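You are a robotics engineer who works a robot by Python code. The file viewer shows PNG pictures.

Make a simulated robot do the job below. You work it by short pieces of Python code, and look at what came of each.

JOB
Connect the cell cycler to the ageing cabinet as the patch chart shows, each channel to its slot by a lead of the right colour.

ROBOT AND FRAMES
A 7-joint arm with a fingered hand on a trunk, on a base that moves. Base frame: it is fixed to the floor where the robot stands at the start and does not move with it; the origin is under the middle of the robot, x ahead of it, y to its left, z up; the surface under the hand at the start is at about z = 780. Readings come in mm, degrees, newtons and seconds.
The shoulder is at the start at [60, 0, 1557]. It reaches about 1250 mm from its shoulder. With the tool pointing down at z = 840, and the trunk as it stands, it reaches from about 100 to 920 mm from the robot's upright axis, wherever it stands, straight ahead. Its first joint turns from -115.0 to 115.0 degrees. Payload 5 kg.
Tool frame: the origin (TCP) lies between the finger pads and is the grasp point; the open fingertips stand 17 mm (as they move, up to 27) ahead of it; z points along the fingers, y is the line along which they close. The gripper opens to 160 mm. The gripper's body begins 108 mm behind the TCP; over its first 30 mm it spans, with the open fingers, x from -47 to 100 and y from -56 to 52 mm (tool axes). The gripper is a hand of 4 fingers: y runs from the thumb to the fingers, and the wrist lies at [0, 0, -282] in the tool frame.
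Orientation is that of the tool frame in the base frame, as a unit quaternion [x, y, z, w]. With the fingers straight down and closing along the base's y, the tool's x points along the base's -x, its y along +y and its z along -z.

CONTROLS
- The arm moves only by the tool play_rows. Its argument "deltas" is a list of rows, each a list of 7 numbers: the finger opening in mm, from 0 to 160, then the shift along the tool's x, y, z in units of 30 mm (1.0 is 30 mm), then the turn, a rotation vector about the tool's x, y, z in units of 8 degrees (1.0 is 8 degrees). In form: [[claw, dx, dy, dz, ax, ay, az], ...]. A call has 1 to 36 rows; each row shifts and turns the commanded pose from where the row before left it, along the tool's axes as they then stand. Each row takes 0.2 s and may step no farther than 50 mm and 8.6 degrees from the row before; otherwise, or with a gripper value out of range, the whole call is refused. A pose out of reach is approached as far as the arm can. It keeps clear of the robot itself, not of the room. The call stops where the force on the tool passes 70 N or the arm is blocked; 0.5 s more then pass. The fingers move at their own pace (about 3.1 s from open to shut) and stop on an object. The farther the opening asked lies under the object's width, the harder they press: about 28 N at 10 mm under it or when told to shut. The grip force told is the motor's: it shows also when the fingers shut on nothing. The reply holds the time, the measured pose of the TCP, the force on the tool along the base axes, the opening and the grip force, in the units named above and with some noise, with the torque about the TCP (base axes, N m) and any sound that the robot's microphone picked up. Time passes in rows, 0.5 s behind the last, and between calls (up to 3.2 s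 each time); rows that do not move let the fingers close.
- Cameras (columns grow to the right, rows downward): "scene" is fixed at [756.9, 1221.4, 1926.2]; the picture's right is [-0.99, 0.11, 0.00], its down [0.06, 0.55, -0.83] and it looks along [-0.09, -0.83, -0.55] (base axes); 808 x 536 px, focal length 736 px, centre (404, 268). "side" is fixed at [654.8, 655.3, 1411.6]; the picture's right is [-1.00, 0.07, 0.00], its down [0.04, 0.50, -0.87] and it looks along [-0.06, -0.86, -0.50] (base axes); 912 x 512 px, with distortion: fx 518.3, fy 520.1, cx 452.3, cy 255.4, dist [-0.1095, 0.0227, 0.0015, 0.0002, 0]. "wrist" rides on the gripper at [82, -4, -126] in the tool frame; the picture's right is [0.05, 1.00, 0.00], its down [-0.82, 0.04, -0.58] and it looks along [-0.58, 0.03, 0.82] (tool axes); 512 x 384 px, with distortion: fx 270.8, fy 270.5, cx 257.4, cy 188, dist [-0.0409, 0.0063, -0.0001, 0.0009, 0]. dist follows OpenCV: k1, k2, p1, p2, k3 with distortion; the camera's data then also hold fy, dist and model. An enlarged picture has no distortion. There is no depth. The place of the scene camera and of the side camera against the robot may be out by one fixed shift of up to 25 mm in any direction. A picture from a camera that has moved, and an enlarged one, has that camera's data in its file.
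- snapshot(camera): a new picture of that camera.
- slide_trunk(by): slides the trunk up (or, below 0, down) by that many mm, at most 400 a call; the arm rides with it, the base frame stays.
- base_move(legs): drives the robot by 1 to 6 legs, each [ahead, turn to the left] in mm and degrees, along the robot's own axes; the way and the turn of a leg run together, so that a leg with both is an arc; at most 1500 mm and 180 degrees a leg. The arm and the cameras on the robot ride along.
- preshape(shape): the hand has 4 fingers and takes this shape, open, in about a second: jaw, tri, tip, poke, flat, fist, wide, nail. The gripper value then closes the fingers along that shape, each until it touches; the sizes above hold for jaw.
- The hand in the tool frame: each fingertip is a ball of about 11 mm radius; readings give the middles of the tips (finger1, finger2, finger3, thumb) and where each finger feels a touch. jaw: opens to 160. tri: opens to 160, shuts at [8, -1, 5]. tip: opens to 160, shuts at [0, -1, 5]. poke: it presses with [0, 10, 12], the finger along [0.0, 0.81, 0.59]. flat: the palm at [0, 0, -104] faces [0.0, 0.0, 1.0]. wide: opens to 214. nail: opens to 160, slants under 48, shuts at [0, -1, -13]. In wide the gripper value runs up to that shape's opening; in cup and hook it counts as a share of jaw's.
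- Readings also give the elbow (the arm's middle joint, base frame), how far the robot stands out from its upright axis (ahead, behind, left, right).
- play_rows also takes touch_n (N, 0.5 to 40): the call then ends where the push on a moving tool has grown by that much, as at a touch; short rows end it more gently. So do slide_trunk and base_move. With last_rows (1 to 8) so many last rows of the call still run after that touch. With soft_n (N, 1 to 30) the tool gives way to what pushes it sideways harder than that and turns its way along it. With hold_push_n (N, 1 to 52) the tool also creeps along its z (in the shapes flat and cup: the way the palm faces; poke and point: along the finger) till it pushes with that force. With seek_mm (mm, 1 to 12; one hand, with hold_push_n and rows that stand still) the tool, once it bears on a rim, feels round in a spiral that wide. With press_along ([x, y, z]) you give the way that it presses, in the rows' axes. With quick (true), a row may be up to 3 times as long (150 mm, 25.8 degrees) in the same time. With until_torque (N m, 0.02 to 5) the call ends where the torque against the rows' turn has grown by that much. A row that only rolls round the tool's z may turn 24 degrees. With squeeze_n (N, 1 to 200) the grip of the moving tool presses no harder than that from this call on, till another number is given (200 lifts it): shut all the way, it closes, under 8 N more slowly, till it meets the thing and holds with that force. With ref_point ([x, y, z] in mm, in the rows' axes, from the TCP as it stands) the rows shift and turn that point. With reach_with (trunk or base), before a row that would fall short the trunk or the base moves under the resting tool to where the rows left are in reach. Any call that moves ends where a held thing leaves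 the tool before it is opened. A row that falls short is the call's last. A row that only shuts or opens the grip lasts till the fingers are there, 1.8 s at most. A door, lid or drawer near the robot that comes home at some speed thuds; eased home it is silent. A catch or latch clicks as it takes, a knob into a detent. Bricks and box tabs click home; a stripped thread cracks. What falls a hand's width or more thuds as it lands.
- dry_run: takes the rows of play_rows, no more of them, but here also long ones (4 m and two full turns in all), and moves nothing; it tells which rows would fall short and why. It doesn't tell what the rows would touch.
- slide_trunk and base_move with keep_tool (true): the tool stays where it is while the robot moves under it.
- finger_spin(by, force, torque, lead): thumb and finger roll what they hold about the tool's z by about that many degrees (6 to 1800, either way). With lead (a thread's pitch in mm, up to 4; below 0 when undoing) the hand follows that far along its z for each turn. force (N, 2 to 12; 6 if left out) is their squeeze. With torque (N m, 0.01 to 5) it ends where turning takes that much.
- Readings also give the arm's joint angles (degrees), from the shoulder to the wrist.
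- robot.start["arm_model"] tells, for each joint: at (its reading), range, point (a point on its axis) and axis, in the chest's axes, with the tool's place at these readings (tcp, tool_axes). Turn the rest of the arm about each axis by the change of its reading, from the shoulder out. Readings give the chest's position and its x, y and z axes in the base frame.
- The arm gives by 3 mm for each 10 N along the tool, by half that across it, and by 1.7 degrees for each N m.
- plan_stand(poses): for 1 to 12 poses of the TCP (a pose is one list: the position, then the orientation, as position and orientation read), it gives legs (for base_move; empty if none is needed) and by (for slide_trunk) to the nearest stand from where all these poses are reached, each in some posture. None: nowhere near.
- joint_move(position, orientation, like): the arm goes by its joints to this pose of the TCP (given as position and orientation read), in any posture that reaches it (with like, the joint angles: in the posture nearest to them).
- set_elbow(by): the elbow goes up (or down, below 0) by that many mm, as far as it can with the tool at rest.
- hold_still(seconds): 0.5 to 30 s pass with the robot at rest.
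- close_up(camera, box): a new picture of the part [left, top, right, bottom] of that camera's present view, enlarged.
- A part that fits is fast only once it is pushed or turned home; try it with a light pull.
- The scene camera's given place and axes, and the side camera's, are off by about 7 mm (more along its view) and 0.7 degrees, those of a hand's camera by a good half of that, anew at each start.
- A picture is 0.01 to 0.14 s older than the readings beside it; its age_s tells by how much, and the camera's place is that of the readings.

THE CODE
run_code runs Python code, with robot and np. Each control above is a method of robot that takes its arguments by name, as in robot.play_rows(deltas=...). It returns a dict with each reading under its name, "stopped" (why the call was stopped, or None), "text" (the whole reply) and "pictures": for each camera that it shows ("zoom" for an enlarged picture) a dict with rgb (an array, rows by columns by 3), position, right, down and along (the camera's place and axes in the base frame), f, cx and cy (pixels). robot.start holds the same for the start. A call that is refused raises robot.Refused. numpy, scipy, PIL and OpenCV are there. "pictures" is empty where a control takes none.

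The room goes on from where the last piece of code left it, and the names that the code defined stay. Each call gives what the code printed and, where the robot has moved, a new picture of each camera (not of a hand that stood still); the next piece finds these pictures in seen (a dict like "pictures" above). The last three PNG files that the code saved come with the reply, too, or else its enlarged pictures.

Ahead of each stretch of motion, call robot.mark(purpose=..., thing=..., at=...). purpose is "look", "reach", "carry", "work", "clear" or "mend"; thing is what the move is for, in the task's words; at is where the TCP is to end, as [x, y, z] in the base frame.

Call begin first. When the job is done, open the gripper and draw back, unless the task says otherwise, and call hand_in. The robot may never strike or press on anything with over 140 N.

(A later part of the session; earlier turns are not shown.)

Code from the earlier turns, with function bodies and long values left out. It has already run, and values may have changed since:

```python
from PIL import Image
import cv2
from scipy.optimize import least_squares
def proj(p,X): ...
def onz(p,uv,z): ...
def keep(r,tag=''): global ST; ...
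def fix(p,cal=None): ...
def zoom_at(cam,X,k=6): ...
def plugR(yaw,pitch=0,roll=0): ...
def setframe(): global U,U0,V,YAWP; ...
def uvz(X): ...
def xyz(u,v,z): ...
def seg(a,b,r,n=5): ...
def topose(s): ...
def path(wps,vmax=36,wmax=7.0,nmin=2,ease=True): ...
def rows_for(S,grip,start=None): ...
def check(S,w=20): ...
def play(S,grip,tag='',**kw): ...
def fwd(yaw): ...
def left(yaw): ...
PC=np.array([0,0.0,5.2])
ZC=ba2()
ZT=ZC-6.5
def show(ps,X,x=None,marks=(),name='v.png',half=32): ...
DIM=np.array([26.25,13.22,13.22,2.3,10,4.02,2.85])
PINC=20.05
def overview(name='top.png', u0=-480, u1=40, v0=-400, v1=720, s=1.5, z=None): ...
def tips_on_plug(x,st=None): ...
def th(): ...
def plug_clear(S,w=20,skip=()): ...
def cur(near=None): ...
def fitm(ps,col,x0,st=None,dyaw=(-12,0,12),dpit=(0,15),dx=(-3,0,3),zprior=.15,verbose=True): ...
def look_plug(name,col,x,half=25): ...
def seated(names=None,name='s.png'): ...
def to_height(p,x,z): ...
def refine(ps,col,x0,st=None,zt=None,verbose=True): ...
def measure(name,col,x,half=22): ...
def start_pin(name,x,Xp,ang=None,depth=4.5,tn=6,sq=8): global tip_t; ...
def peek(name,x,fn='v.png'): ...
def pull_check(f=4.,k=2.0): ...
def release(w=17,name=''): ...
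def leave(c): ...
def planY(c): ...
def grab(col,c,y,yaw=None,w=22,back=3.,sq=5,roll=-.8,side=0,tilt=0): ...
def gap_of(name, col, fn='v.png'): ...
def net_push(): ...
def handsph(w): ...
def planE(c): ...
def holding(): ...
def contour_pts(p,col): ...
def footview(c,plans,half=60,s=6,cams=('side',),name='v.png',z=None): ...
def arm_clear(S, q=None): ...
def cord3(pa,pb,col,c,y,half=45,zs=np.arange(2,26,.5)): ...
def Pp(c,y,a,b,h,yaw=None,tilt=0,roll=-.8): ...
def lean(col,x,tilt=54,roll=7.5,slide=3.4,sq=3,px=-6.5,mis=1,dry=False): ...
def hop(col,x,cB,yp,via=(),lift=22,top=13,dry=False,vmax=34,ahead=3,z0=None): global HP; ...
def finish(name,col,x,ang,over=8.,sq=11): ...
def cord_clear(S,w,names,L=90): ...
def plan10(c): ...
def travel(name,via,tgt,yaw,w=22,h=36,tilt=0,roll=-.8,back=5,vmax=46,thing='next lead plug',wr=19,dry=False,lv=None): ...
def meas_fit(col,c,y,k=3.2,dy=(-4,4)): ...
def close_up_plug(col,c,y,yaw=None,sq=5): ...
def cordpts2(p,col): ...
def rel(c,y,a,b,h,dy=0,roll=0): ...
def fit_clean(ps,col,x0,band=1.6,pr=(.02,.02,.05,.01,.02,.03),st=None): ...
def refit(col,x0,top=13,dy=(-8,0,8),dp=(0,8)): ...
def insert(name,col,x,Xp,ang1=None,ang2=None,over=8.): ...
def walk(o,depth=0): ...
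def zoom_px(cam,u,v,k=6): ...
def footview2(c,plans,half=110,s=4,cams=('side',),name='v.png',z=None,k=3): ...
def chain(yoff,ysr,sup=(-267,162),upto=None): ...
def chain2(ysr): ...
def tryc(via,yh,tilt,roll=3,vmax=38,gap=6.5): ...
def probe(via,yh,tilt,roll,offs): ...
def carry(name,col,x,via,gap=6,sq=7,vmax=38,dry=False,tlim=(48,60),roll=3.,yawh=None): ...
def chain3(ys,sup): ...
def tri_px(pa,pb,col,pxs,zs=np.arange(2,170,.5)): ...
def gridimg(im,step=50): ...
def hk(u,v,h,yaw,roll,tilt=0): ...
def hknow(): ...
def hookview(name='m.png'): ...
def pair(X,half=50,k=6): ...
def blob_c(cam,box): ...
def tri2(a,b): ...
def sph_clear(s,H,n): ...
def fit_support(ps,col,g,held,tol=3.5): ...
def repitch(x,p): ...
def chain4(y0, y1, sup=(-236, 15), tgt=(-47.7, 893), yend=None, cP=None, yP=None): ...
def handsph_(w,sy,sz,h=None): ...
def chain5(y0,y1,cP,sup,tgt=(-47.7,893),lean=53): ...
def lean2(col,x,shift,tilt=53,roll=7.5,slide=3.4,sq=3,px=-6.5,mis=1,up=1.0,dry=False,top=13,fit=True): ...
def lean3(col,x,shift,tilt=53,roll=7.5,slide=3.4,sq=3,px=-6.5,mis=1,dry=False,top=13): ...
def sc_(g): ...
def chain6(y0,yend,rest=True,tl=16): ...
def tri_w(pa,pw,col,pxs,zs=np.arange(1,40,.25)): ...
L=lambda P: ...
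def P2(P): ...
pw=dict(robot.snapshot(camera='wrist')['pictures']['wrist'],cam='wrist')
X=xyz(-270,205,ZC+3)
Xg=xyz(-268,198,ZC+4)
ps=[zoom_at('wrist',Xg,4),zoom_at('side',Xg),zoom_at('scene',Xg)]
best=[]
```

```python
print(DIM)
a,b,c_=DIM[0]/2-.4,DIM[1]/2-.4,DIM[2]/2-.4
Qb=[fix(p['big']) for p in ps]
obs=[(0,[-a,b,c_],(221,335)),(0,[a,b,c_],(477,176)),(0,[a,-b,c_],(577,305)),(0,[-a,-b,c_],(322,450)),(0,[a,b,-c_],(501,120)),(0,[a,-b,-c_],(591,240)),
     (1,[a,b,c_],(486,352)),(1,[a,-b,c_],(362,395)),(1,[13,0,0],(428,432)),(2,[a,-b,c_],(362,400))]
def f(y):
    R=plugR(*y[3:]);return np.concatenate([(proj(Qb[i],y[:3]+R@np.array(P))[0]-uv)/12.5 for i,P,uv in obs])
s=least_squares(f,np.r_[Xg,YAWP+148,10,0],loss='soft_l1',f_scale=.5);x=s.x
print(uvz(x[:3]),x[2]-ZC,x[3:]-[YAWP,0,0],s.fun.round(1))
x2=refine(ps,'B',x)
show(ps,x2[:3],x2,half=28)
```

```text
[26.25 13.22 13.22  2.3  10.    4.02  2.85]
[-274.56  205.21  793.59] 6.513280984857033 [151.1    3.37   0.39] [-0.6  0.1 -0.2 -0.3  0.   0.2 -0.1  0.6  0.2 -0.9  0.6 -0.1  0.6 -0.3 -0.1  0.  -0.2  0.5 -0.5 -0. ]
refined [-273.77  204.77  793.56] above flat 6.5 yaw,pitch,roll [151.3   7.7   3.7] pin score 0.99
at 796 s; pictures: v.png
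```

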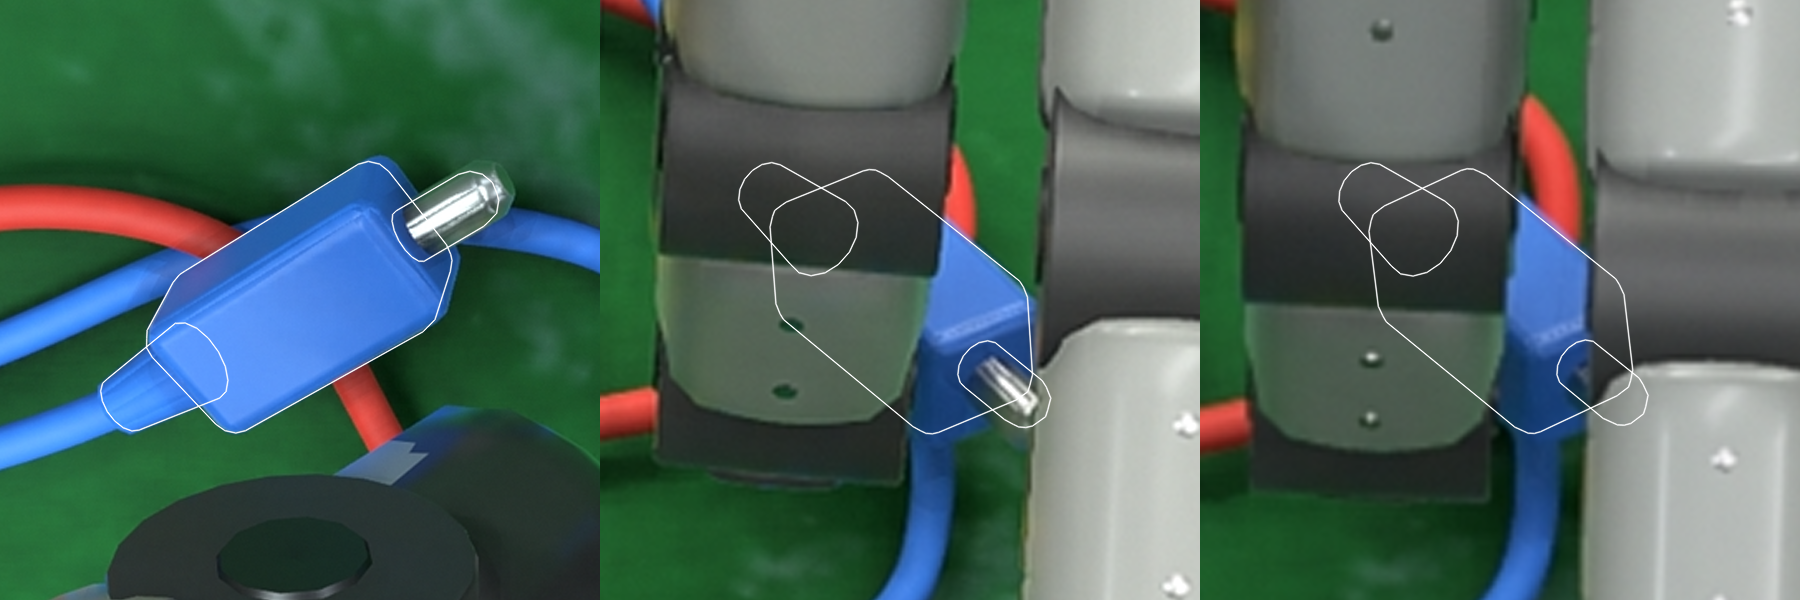

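```python
xP=x.copy();xP[3:]=(x[3:]+x2[3:])/2;xP[3]-=360
print(uvz(xP[:3]),xP[3:]-[YAWP,0,0])
def plugview(p,x,z,half=45,s=7):
    n=int(2*half*s);A,B=np.meshgrid(half-(np.arange(n)+.5)/s,half-(np.arange(n)+.5)/s,indexing='ij')
    P=np.r_[x[:2],z]+A.reshape(-1,1)*fwd(x[3])+B.reshape(-1,1)*left(x[3])
    uv=proj(fix(p),P).astype(np.float32);im=cv2.remap(p['rgb'],uv[:,0].reshape(n,n),uv[:,1].reshape(n,n),cv2.INTER_CUBIC)
    for k in range(-40,41,10):
        c=int((half-k)*s);cv2.line(im,(c,0),(c,n),(200,200,200),1);cv2.line(im,(0,c),(n,c),(200,200,200),1)
        cv2.putText(im,str(k),(c+2,12),0,.4,(255,255,0));cv2.putText(im,str(k),(2,c-2),0,.4,(255,255,0))
    cv2.rectangle(im,(int((half-6.6)*s),int((half-13)*s)),(int((half+6.6)*s),int((half+13)*s)),(255,0,255),1)
    return im
pw3=zoom_at('wrist',xP[:3],2.2)
ims=[plugview(pw3,xP,ZT+2),plugview(pw3,xP,ZT+6)]
Image.fromarray(np.hstack(ims)).save('v.png')
print(PC)
```

```text
[-274.56  205.21  793.59] [-208.82    5.54    2.04]
[0.  0.  5.2]
at 796 s; pictures: v.png
```

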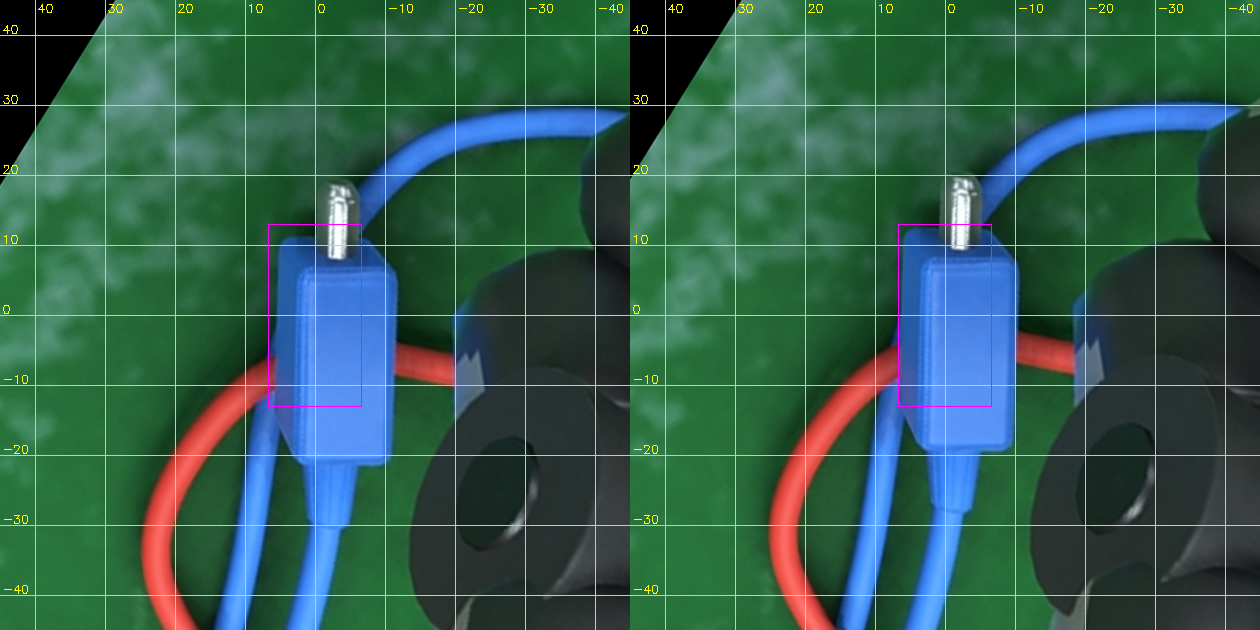

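```python
y=xP[3];c=cur(-191)
TI,RO=25,3
sH=Pp(xP[:3],y,-3,0,37,tilt=TI,roll=RO)
sM=(c+sH)/2;sM[2]=ZT+50;sM[4]=9;sM[5]=3
S=path([c,sM,sH],vmax=30,wmax=7)
sD=sH.copy();sD[2]=ZT+15
print(len(S),check(S),np.min(plug_clear(S)))
print(robot.dry_run(deltas=rows_for(np.vstack([S,sD]),19))['text'][:600])
def spare(s):
    p,R=topose(s);return [ (uvz(p+R@np.array([sx,123,-14]))-[0,0,ZT]).round() for sx in(30,-30)]
for s in list(S)+[sD]: print((uvz(s[:3])-[0,0,ZT]).round(),s[3:].round(),spare(s))
pa=zoom_at('side',xyz(-190,300,ZT+20),4);pwf=dict(robot.snapshot(camera='wrist')['pictures']['wrist'],cam='wrist')
im=pa['rgb'].copy()
for k in range(0,im.shape[1],100): cv2.line(im,(k,0),(k,8),(255,255,255));cv2.putText(im,str(k),(k+2,20),0,.4,(255,255,255))
for k in range(0,im.shape[0],100): cv2.line(im,(0,k),(8,k),(255,255,255));cv2.putText(im,str(k),(10,k+4),0,.4,(255,255,255))
Image.fromarray(im).save('v.png')
```

```text
11 [152.73 161.8   23.29] 133.0
every row is in reach
fingertips at the last pose, as now bent (base frame): [[586.0, -47.0, 830.0], [490.0, -109.0, 793.0], [608.0, -97.0, 805.0], [472.0, -117.0, 794.0]]
[-277.  236.   42.] [-194.    1.    1.] [array([-354.,  337.,   63.]), array([-299.,  361.,   62.])]
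[-277.  233.   45.] [-199.    2.    2.] [array([-344.,  340.,   68.]), array([-287.,  359.,   66.])]
[-276.  229.   47.] [-205.    4.    2.] [array([-330.,  343.,   74.]), array([-272.,  355.,   69.])]
[-276.  225.   49.] [-212.    6.    3.] [array([-316.,  344.,   77.]), array([-257.,  350.,   71.])]
[-275.  222.   50.] [-218.    9.    3.] [array([-301.,  343.,   80.]), array([-242.,  344.,   71.])]
[-274.  218.   50.] [-224.   11.    3.] [array([-287.,  341.,   81.]), array([-228.,  336.,   69.])]
[-274.  214.   48.] [-230.   14.    3.] [array([-272.,  338.,   80.]), array([-215.,  327.,   66.])]
[-273.  211.   45.] [-235.   18.    3.] [array([-258.,  333.,   79.]), array([-203.,  317.,   61.])]
[-273.  207.   42.] [-241.   21.    3.] [array([-244.,  327.,   77.]), array([-192.,  306.,   55.])]
[-272.  205.   39.] [-245.   24.    3.] [array([-234.,  322.,   75.]), array([-185.,  298.,   50.])]
[-272.  204.   37.] [-246.   25.    3.] [array([-230.,  319.,   73.]), array([-182.,  294.,   48.])]
[-272.  204.   15.] [-246.   25.    3.] [array([-230.,  319.,   51.]), array([-182.,  294.,   26.])]
at 796 s; pictures: scene, wrist, side, v.png
```

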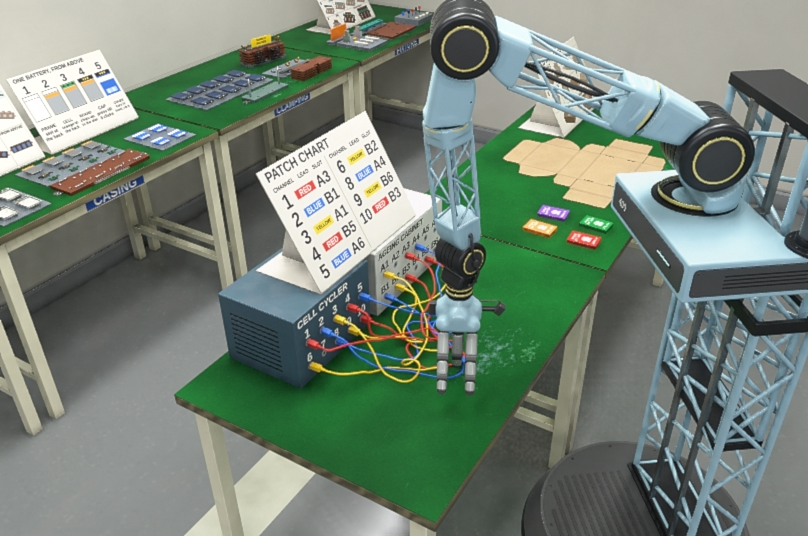

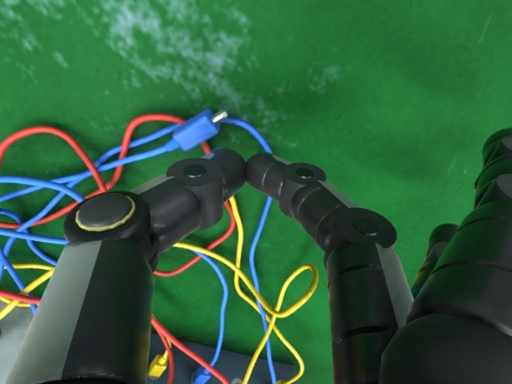

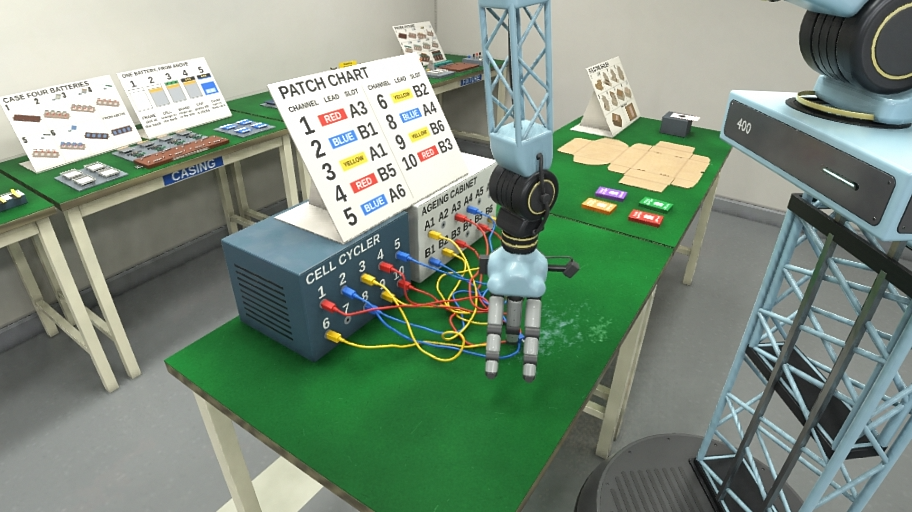

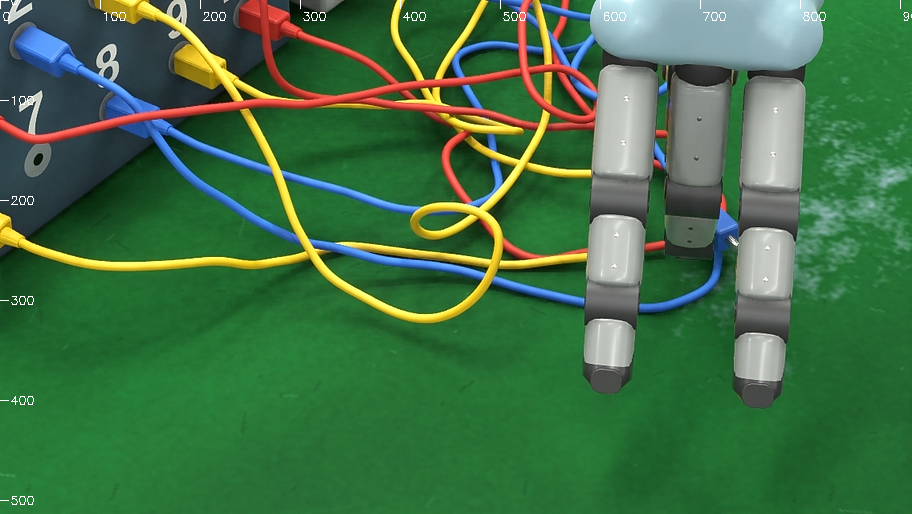

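```python
pwz=zoom_at('wrist',xyz(-190,300,ZT+25),1.8)
tri_w(pa,pwz,'Y',[(310,250),(360,300),(430,320),(480,295),(497,245),(470,208),(445,206),(416,220),(440,235),(500,195),(525,160),(545,110),(543,60)],zs=np.arange(1,80,.25))
```

```text
(310, 250) [([-108.1, 184.8, 8.0], [-123.0, 324.0]), ([-90.5, 201.1, 27.8], [-137.0, 343.0])]
(360, 300) [([-64.8, 194.8, 9.0], [-164.0, 341.0]), ([-52.1, 207.4, 24.5], [-175.0, 355.0])]
(430, 320) [([-25.8, 189.6, 17.0], [-203.0, 341.0]), ([-22.0, 193.7, 22.0], [-206.0, 346.0])]
(480, 295) []
(497, 245) [([-50.4, 115.6, 1.5], [-190.0, 264.0]), ([-43.5, 123.7, 10.2], [-195.0, 274.0]), ([-41.4, 126.2, 13.0], [-197.0, 276.0]), ([-16.9, 154.9, 44.0], [-217.0, 308.0]), ([-8.2, 165.0, 55.0], [-224.0, 320.0])]
(470, 208) [([-79.0, 103.4, 1.5], [-163.0, 248.0]), ([-78.1, 104.3, 2.5], [-164.0, 249.0]), ([-77.3, 105.2, 3.5], [-165.0, 250.0]), ([-54.2, 131.4, 31.2], [-184.0, 280.0]), ([-51.9, 134.0, 34.0], [-186.0, 282.0]), ([-49.2, 137.1, 37.2], [-188.0, 286.0]), ([-33.5, 154.8, 56.0], [-201.0, 306.0]), ([-27.7, 161.4, 63.0], [-206.0, 313.0])]
(445, 206) [([-89.1, 110.6, 1.5], [-152.0, 254.0]), ([-64.2, 137.9, 30.8], [-173.0, 284.0]), ([-62.5, 139.7, 32.8], [-174.0, 287.0]), ([-52.1, 151.1, 45.0], [-183.0, 299.0]), ([-42.8, 161.4, 56.0], [-191.0, 311.0]), ([-39.4, 165.1, 60.0], [-193.0, 315.0])]
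(416, 220) [([-75.9, 145.5, 20.5], [-160.0, 290.0]), ([-62.6, 159.5, 36.0], [-171.0, 306.0]), ([-52.2, 170.6, 48.2], [-180.0, 319.0]), ([-48.5, 174.4, 52.5], [-183.0, 323.0])]
(440, 235) [([-70.1, 134.9, 8.2], [-168.0, 281.0]), ([-64.1, 141.4, 15.5], [-172.0, 288.0]), ([-42.1, 165.3, 42.0], [-191.0, 315.0]), ([-33.7, 174.6, 52.2], [-198.0, 325.0]), ([-32.2, 176.2, 54.0], [-199.0, 327.0])]
(500, 195) [([-68.3, 93.3, 9.5], [-176.0, 240.0]), ([-64.5, 97.7, 14.0], [-179.0, 245.0]), ([-39.9, 126.6, 43.8], [-199.0, 277.0]), ([-36.2, 130.9, 48.2], [-202.0, 282.0]), ([-23.6, 145.7, 63.5], [-212.0, 298.0]), ([-18.0, 152.3, 70.2], [-216.0, 306.0])]
(525, 160) [([-54.1, 91.9, 37.5], [-190.0, 241.0]), ([-30.1, 121.0, 66.0], [-209.0, 273.0]), ([-19.8, 133.5, 78.2], [-218.0, 287.0])]
(545, 110) [([-59.1, 71.8, 54.0], [-188.0, 220.0])]
(543, 60) []
at 796 s; pictures: 2609_zoom.png
```

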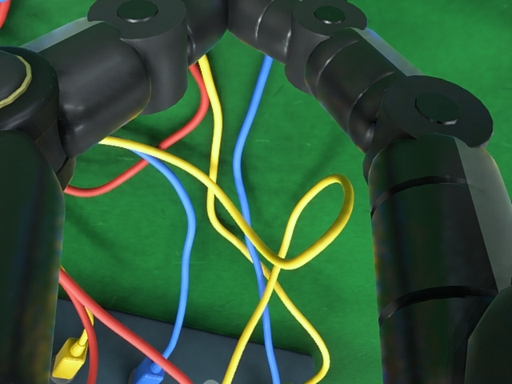

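```python
def dense(P,n=400):
    P=np.array(P,float);t=np.r_[0,np.cumsum(np.linalg.norm(np.diff(P,axis=0),axis=1))];from scipy.interpolate import CubicSpline
    return CubicSpline(t,P)(np.linspace(0,t[-1],n))
A=dense([(270,160),(290,210),(310,250),(335,283),(360,300),(395,315),(430,319),(460,310),(480,295),(494,270),(498,245),(488,220),(470,208),(445,206),(422,212),(415,222),(425,232),(442,235),(470,220),(500,195),(525,160),(540,125),(547,90)],120)
B=dense([(226,383),(240,335),(258,302),(275,270),(287,235),(298,208),(315,189),(335,179),(348,188),(349,210),(335,235),(315,254),(290,265),(270,256),(245,225),(215,190),(180,163),(140,148),(105,140)],400)
qa,qb=fix(pa),fix(pwz)
def rays(q,P): 
    X=onz(q,P,ZT);d=X-q['position'];return d/np.linalg.norm(d,axis=1)[:,None]
ra,rb=rays(qa,A),rays(qb,B);d0=qb['position']-qa['position']
N=np.cross(ra[:,None],rb[None]);D=np.abs(N@d0)/np.linalg.norm(N,axis=2)
C=np.zeros_like(D);C[0]=D[0];bp=np.zeros(D.shape,int)
for i in range(1,len(A)):
    for j in range(len(B)):
        lo=max(0,j-14);k=lo+np.argmin(C[i-1,lo:j+1]+.01*(j-np.arange(lo,j+1)-3)**2);bp[i,j]=k;C[i,j]=C[i-1,k]+D[i,j]+.01*(j-k-3)**2
j=np.argmin(C[-1]);js=[j]
for i in range(len(A)-1,0,-1): j=bp[i,j];js.append(j)
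js=js[::-1];YL=[]
for i,j in enumerate(js):
    t=np.linalg.lstsq(np.c_[ra[i],-rb[j]],d0,rcond=None)[0];YL.append(qa['position']+ra[i]*t[0])
    if i%5==0: print(A[i].round(),B[j].round(),(uvz(YL[-1])-[0,0,ZT]).round(),round(D[i,j],1))
YL=np.array(YL)
```

```text
[270. 160.] [234. 350.] [-107.  333.   60.] 0.2
[280. 187.] [245. 324.] [-115.  336.   50.] 0.2
[291. 213.] [259. 301.] [-124.  339.   41.] 0.3
[304. 239.] [271. 278.] [-133.  342.   32.] 0.0
[319. 264.] [281. 255.] [-143.  344.   22.] 0.4
[338. 285.] [288. 230.] [-153.  343.   14.] 0.1
[362. 301.] [296. 211.] [-165.  341.    9.] 0.4
[388. 313.] [309. 195.] [-179.  340.    8.] 0.3
[416. 319.] [323. 183.] [-194.  339.   11.] 0.2
[444. 316.] [341. 181.] [-209.  338.   19.] 1.2
[470. 304.] [341. 181.] [-218.  331.   26.] 3.2
[489. 282.] [342. 182.] [-223.  324.   36.] 0.1
[498. 255.] [350. 208.] [-226.  322.   52.] 0.2
[493. 227.] [336. 234.] [-220.  317.   62.] 0.1
[471. 208.] [313. 255.] [-207.  315.   64.] 0.1
[442. 206.] [296. 264.] [-193.  316.   60.] 0.2
[416. 218.] [253. 237.] [-173.  308.   39.] 0.1
[435. 235.] [202. 178.] [-166.  282.    9.] 0.6
[461. 226.] [186. 167.] [-173.  271.   10.] 2.0
[485. 209.] [175. 160.] [-180.  261.   17.] 0.0
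[505. 189.] [138. 148.] [-180.  243.   17.] 0.1
[522. 166.] [105. 140.] [-180.  227.   21.] 1.9
[535. 140.] [105. 140.] [-184.  223.   37.] 10.7
[543. 113.] [105. 140.] [-187.  220.   52.] 20.7
at 796 s; pictures: none, as the robot has not moved
```

```python
for i in range(74,120,3):
    d=D[i];loc=[j for j in range(215,399) if d[j]<=d[j-1] and d[j]<=d[j+1] and d[j]<3]
    o=[]
    for j in loc:
        t=np.linalg.lstsq(np.c_[ra[i],-rb[j]],d0,rcond=None)[0];o.append((B[j].round().tolist(),(uvz(qa['position']+ra[i]*t[0])-[0,0,ZT]).round().tolist(),round(d[j],1)))
    print(i,A[i].round(),o)
```

```text
74 [448. 206.] [([300.0, 263.0], [-196.0, 316.0, 62.0], np.float64(0.1)), ([249.0, 231.0], [-184.0, 299.0, 45.0], np.float64(0.0)), ([109.0, 141.0], [-142.0, 236.0, -15.0], np.float64(0.0))]
77 [431. 208.] [([291.0, 265.0], [-187.0, 318.0, 58.0], np.float64(0.1)), ([258.0, 244.0], [-180.0, 306.0, 47.0], np.float64(0.0))]
80 [416. 218.] [([296.0, 264.0], [-183.0, 323.0, 54.0], np.float64(0.1)), ([253.0, 237.0], [-173.0, 308.0, 39.0], np.float64(0.1))]
83 [423. 231.] [([312.0, 256.0], [-190.0, 327.0, 52.0], np.float64(0.2)), ([226.0, 202.0], [-168.0, 295.0, 21.0], np.float64(0.0)), ([142.0, 149.0], [-140.0, 255.0, -19.0], np.float64(0.1))]
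86 [440. 235.] [([323.0, 248.0], [-199.0, 327.0, 54.0], np.float64(0.3)), ([186.0, 167.0], [-164.0, 274.0, 2.0], np.float64(1.2))]
89 [456. 230.] [([324.0, 247.0], [-205.0, 323.0, 57.0], np.float64(0.2)), ([186.0, 167.0], [-171.0, 272.0, 7.0], np.float64(2.3))]
92 [471. 219.] [([323.0, 248.0], [-209.0, 318.0, 62.0], np.float64(0.2)), ([186.0, 167.0], [-178.0, 269.0, 15.0], np.float64(1.2))]
95 [485. 209.] [([319.0, 251.0], [-213.0, 313.0, 66.0], np.float64(0.1)), ([197.0, 174.0], [-186.0, 271.0, 26.0], np.float64(0.0)), ([175.0, 160.0], [-180.0, 261.0, 17.0], np.float64(0.0))]
98 [497. 198.] [([316.0, 254.0], [-217.0, 308.0, 71.0], np.float64(0.2)), ([217.0, 192.0], [-197.0, 276.0, 41.0], np.float64(0.1)), ([152.0, 152.0], [-180.0, 250.0, 17.0], np.float64(0.0))]
101 [509. 185.] [([308.0, 259.0], [-219.0, 302.0, 75.0], np.float64(0.1)), ([236.0, 213.0], [-205.0, 280.0, 55.0], np.float64(0.0)), ([129.0, 145.0], [-180.0, 239.0, 17.0], np.float64(0.1))]
104 [519. 171.] [([296.0, 264.0], [-220.0, 296.0, 79.0], np.float64(0.1)), ([253.0, 237.0], [-213.0, 284.0, 68.0], np.float64(0.1))]
107 [527. 156.] [([275.0, 259.0], [-219.0, 287.0, 81.0], np.float64(2.1))]
110 [535. 140.] []
113 [540. 124.] []
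116 [545. 107.] []
119 [547.  90.] []
at 796 s; pictures: none, as the robot has not moved
```

```python
YA=YL[:106]
def yclear(S,w=19,O=None):
    O=YA if O is None else O
    H=np.array(seg((30,30,-115),(30,123,-14),11,24)+seg((-30,30,-115),(-30,123,-14),11,24));m=[]
    for s in S:
        p,R=topose(s);P=H[:,:3]@R.T+p;m.append((np.linalg.norm(P[:,None]-O[None],axis=2)-H[:,3:4]-2).min())
    return np.array(m)
for dy in (0,3,5,8):
    for ti in (15,25,32):
        print(dy,ti,[round(yclear([Pp(xP[:3],y,-3,0,h,yaw=y+dy,tilt=ti,roll=ro) for h in range(15,70,5)]).min(),0) for ro in (0,3,6)])
```

```text
0 15 [np.float64(-5.0), np.float64(-5.0), np.float64(-3.0)]
0 25 [np.float64(-9.0), np.float64(-8.0), np.float64(-6.0)]
0 32 [np.float64(-11.0), np.float64(-9.0), np.float64(-7.0)]
3 15 [np.float64(1.0), np.float64(2.0), np.float64(3.0)]
3 25 [np.float64(-4.0), np.float64(-3.0), np.float64(-1.0)]
3 32 [np.float64(-7.0), np.float64(-6.0), np.float64(-3.0)]
5 15 [np.float64(1.0), np.float64(1.0), np.float64(2.0)]
5 25 [np.float64(1.0), np.float64(1.0), np.float64(2.0)]
5 32 [np.float64(-3.0), np.float64(-2.0), np.float64(1.0)]
8 15 [np.float64(-4.0), np.float64(-3.0), np.float64(-2.0)]
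8 25 [np.float64(-3.0), np.float64(-3.0), np.float64(-2.0)]
8 32 [np.float64(-3.0), np.float64(-3.0), np.float64(-2.0)]
at 796 s; pictures: none, as the robot has not moved
```

```python
y=xP[3];c=cur(-191);yh=y+5
sH=Pp(xP[:3],y,-2,0,34,yaw=yh,tilt=25,roll=3)
sT=sH.copy();sT[2]=ZT+64
sM=c+(sH-c)*.55;sM[2]=ZT+66
S=path([c,sM,sT,sH],vmax=22,wmax=7)
print(len(S),check(S),np.min(plug_clear(S)),yclear(S).round())
t=robot.dry_run(deltas=rows_for(S,19))['text'];print(t[:100]);assert 'every row' in t and yclear(S).min()>-1
robot.mark(purpose='mend',thing='blue lead plug for slot A6',at=topose(Pp(xP[:3],y,-2,0,15.5,yaw=yh,tilt=25,roll=3))[0].tolist())
r=play(S,19,'hover');th()
ps=[zoom_at('wrist',xP[:3],3.2),zoom_at('side',xP[:3]),zoom_at('scene',xP[:3])]
x=refine(ps,'B',xP);tips_on_plug(x);show(ps,x[:3],x,half=36)
Image.fromarray(zoom_at('side',xyz(-210,280,ZT+20),4)['rgb']).save('a.png')
```

```text
12 [147.65 156.66  20.29] 129.0 [61. 55. 47. 39. 29. 18.  9.  2.  3.  2.  1.  2.]
every row is in reach
fingertips at the last pose, as now bent (base frame): [[580.0, -37.0, 849.0],
t 798.9 stopped: None | pinch [ 481.75 -110.98  812.48  118.52   24.79    2.63] uvz [-272.7   206.16  812.48] | F [-0.4, -0.3, -0.5] T [-0.02, 0.03, 0.01] | w 18.3 0.1 | q [48.7, 69.7, 25.1, 114.5, 151.9, -22.4, 144.3]
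    fingertips: [[30.4, 125.0, -15.0], [-0.4, 19.6, 6.2], [-30.1, 124.2, -13.4], [-0.2, -22.2, 4.4]]
    joints allow a turn about the tool's z of: [30.0, -350.0]
   tip heights [68.7  31.73 41.87 31.52]
refined [-275.53  206.49  795.14] above flat 8.1 yaw,pitch,roll [-209.7    4.    -0.3] pin score 0.98
finger, thumb in plug frame [  0.63 -20.74  17.04] [-4.2  20.82 17.42] mid [-1.78  0.04 17.23]
at 799 s; pictures: scene, wrist, side, v.png, a.png
```

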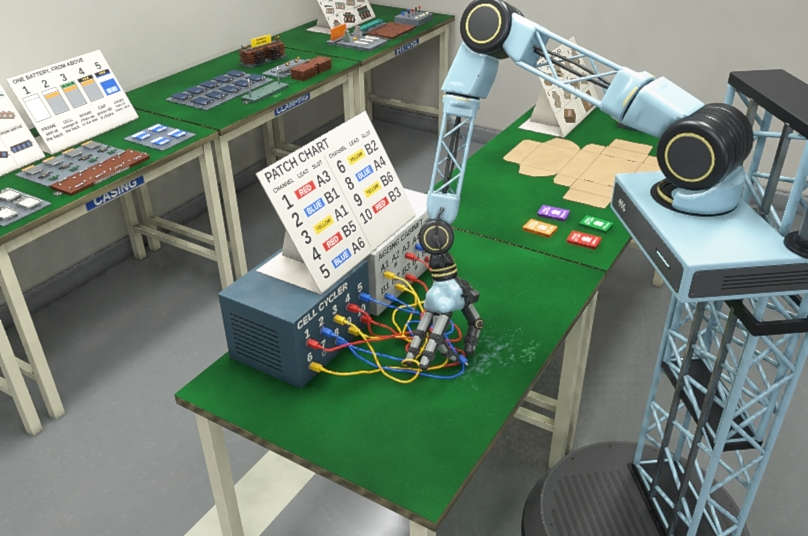

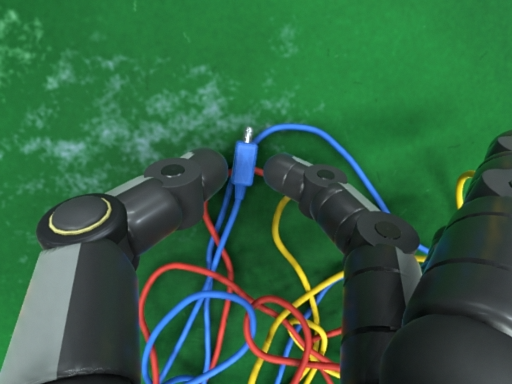

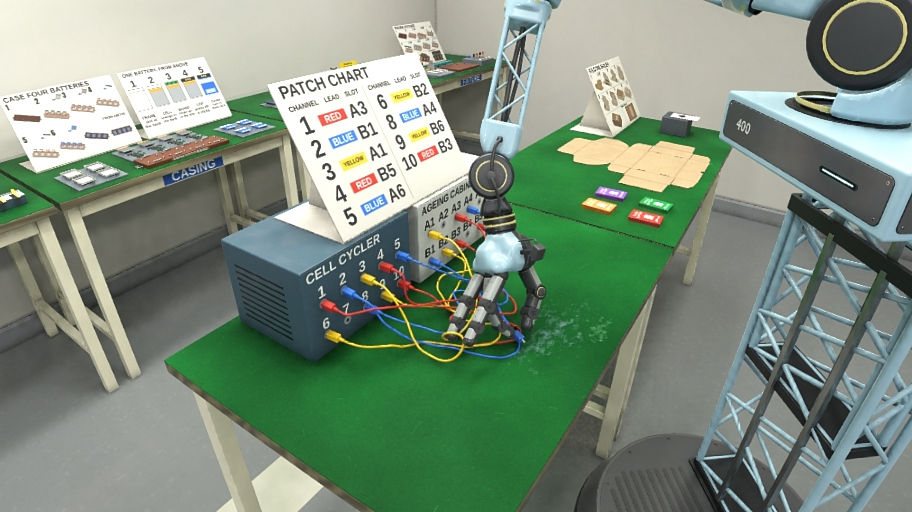

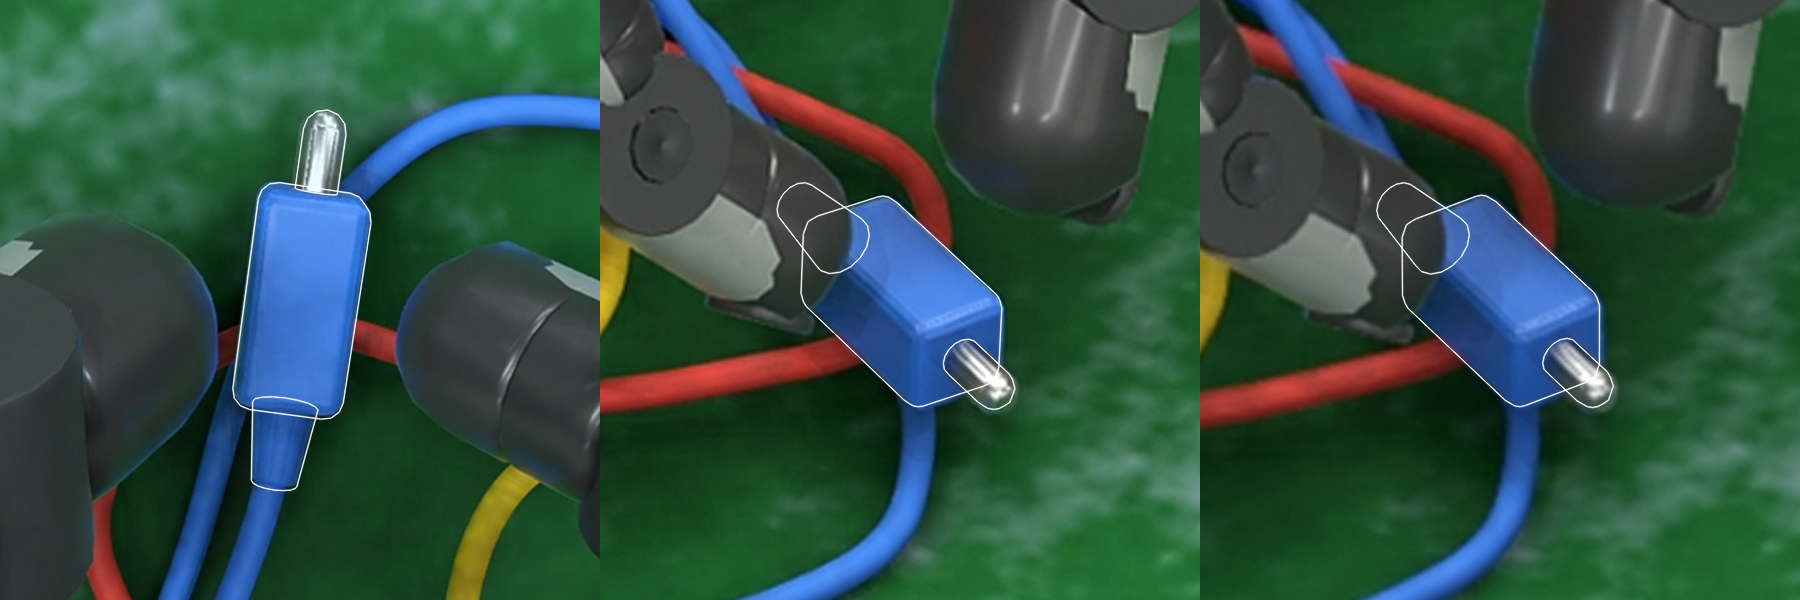

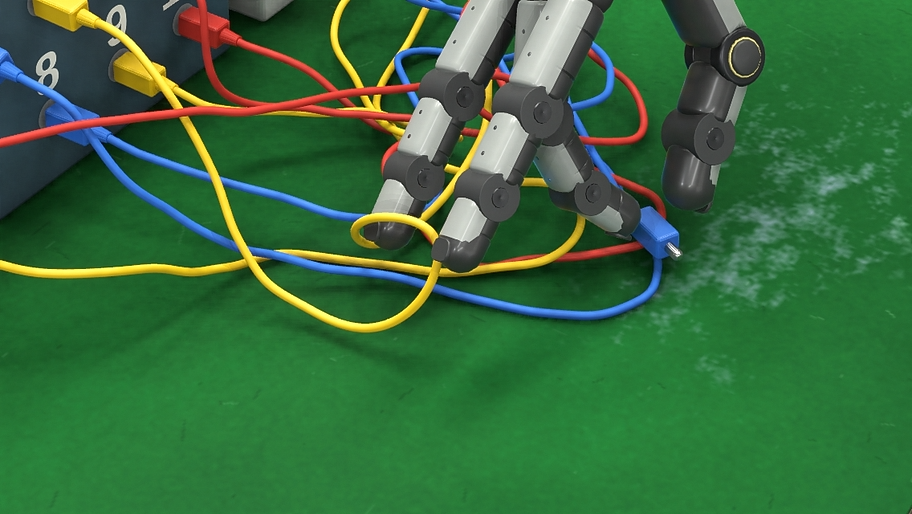

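```python
c=cur(yh);X=c[:3]-fwd(y)*1.5
s1=c.copy();s1[:2]=X[:2]
S=np.array([np.r_[(c[:2]+(X[:2]-c[:2])*min(1,(i+1)/2)),ZT+h,c[3:]] for i,h in enumerate((27.5,23.5,20,17,14.5))])
r=play(S,19,'touch',touch_n=2.5);th();print(r['text'][-400:])
ps=[zoom_at('wrist',xP[:3],3.2),zoom_at('side',xP[:3]),zoom_at('scene',xP[:3])]
x=refine(ps,'B',x);tips_on_plug(x);show(ps,x[:3],x,half=36)
```

```text
t 800.8 stopped: stopped in row 5: the force on the tool changed by as much as was asked; the commanded pose now lies on the row's line, as far along as the tool got | pinch [ 482.45 -113.98  796.48  118.52   24.79    2.63] uvz [-270.32  204.21  796.48] | F [-0.4, 0.0, 1.0] T [-0.02, 0.03, 0.0] | w 18.3 0.0 | q [48.4, 71.4, 24.4, 113.1, 151.5, -22.0, 144.0]
    fingertips: [[30.4, 125.0, -15.0], [-0.4, 19.6, 6.2], [-30.1, 124.2, -13.4], [-0.2, -22.2, 4.4]]
    touch: [-, -, -, [-7.8, -25.1, 18.8]]
    joints allow a turn about the tool's z of: [40.0, -350.0]
   tip heights [52.7  15.73 25.87 15.52]
0.0, -350.0]
trunk travel left (down, up): [-716.0, 274.0]
robot x, y, heading: [2.2, 1.5, -0.0]
stands out: [625.0, 310.0, 350.0, 445.0]
chest position: [-0.5, 0.2, 1360.5]
chest axes: [[1.0, 0.0, -0.0001], [0.0, 1.0, 0.0001], [0.0001, -0.0001, 1.0]]
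stopped in row 5: the force on the tool changed by as much as was asked; the commanded pose now lies on the row's line, as far along as the tool got
refined [-274.99  205.91  794.83] above flat 7.7 yaw,pitch,roll [-210.     2.2    1. ] pin score 0.96
finger, thumb in plug frame [ -2.68 -20.33   1.96] [-7.73 21.19  1.19] mid [-5.21  0.43  1.58]
at 801 s; pictures: scene, wrist, side, v.png
```

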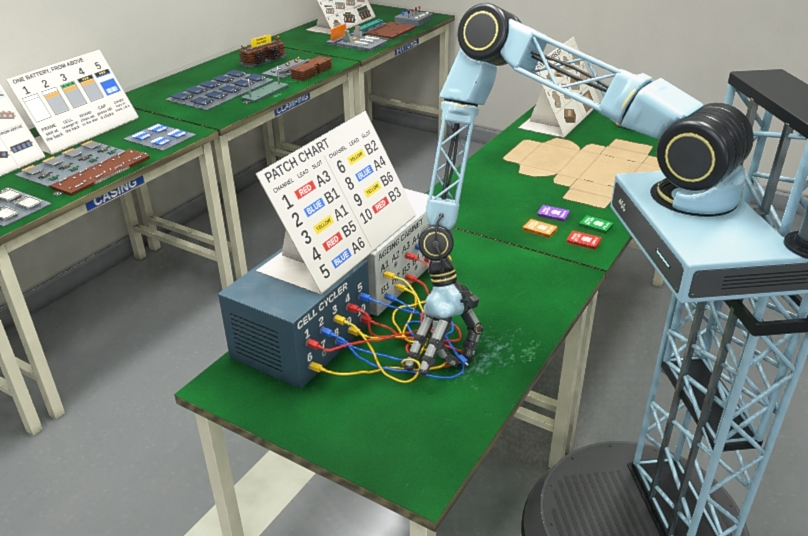

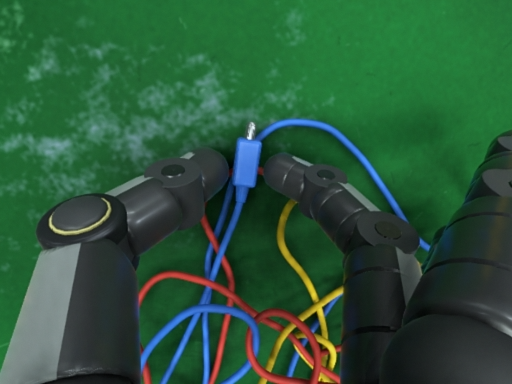

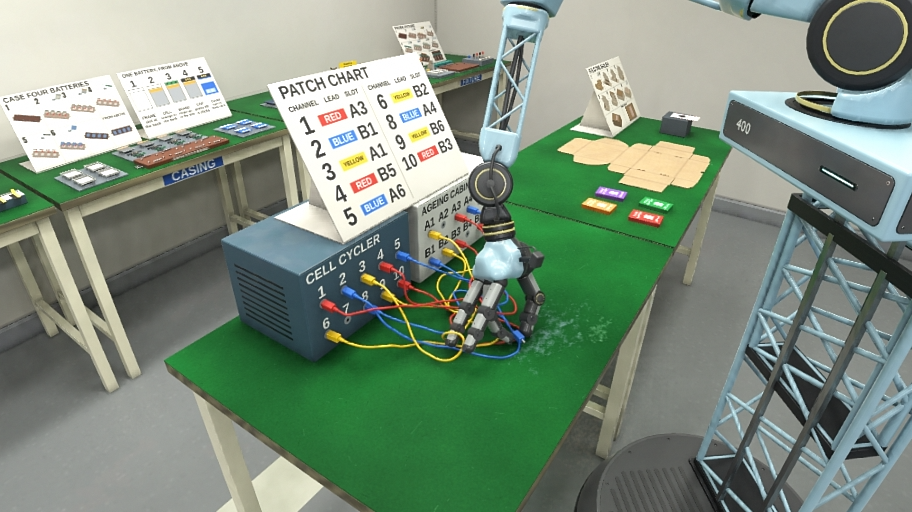

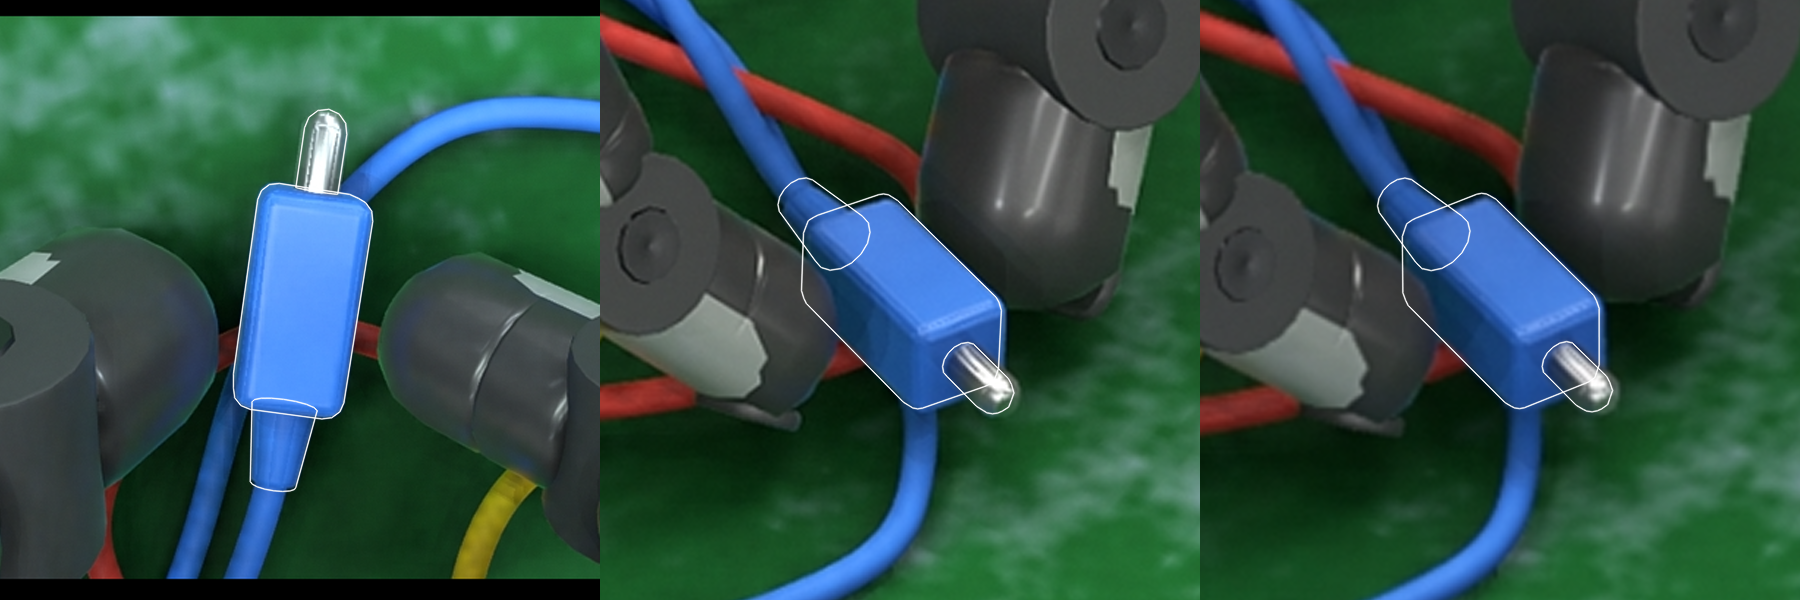

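```python
c=cur(yh);s=c.copy();s[2]+=1.0
r=play(np.array([s,s,s]),0,'close',squeeze_n=6);th();print('holding',holding())
ps=[zoom_at('wrist',xP[:3],3.2),zoom_at('side',xP[:3]),zoom_at('scene',xP[:3])]
x=refine(ps,'B',x);tips_on_plug(x);show(ps,x[:3],x,half=36);print('mismatch',x[3]-cur(yh)[3])
Image.fromarray(zoom_at('side',xyz(-210,280,ZT+20),4)['rgb']).save('a.png')
```

```text
t 801.9 stopped: None | pinch [ 481.45 -112.68  798.18  118.52   24.79    2.63] uvz [-271.9   204.63  798.18] | F [0.3, 0.1, -0.1] T [0.01, 0.04, -0.03] | w 8.8 5.6 | q [49.3, 71.6, 25.5, 113.3, 149.0, -22.4, 146.2]
    mean force: [-0.25, -0.27, 0.74]
    fingertips: [[29.7, 118.8, -8.9], [0.1, 14.0, 5.7], [-30.2, 117.0, -8.9], [0.6, -17.1, 4.0]]
    touch: [-, [1.1, 6.3, 5.8], -, [-0.5, -7.7, 5.1]]
    joints allow a turn about the tool's z of: [30.0, -350.0]
   tip heights [48.29 17.83 23.12 18.16]
holding True
refined [-275.66  205.55  794.89] above flat 7.8 yaw,pitch,roll [-207.5    2.1    3.8] pin score 0.98
finger, thumb in plug frame [ -2.44 -14.61   4.59] [-4.67 16.42  2.95] mid [-3.55  0.91  3.77]
mismatch -3.6478751676346235
at 802 s; pictures: scene, wrist, side, v.png, a.png
```

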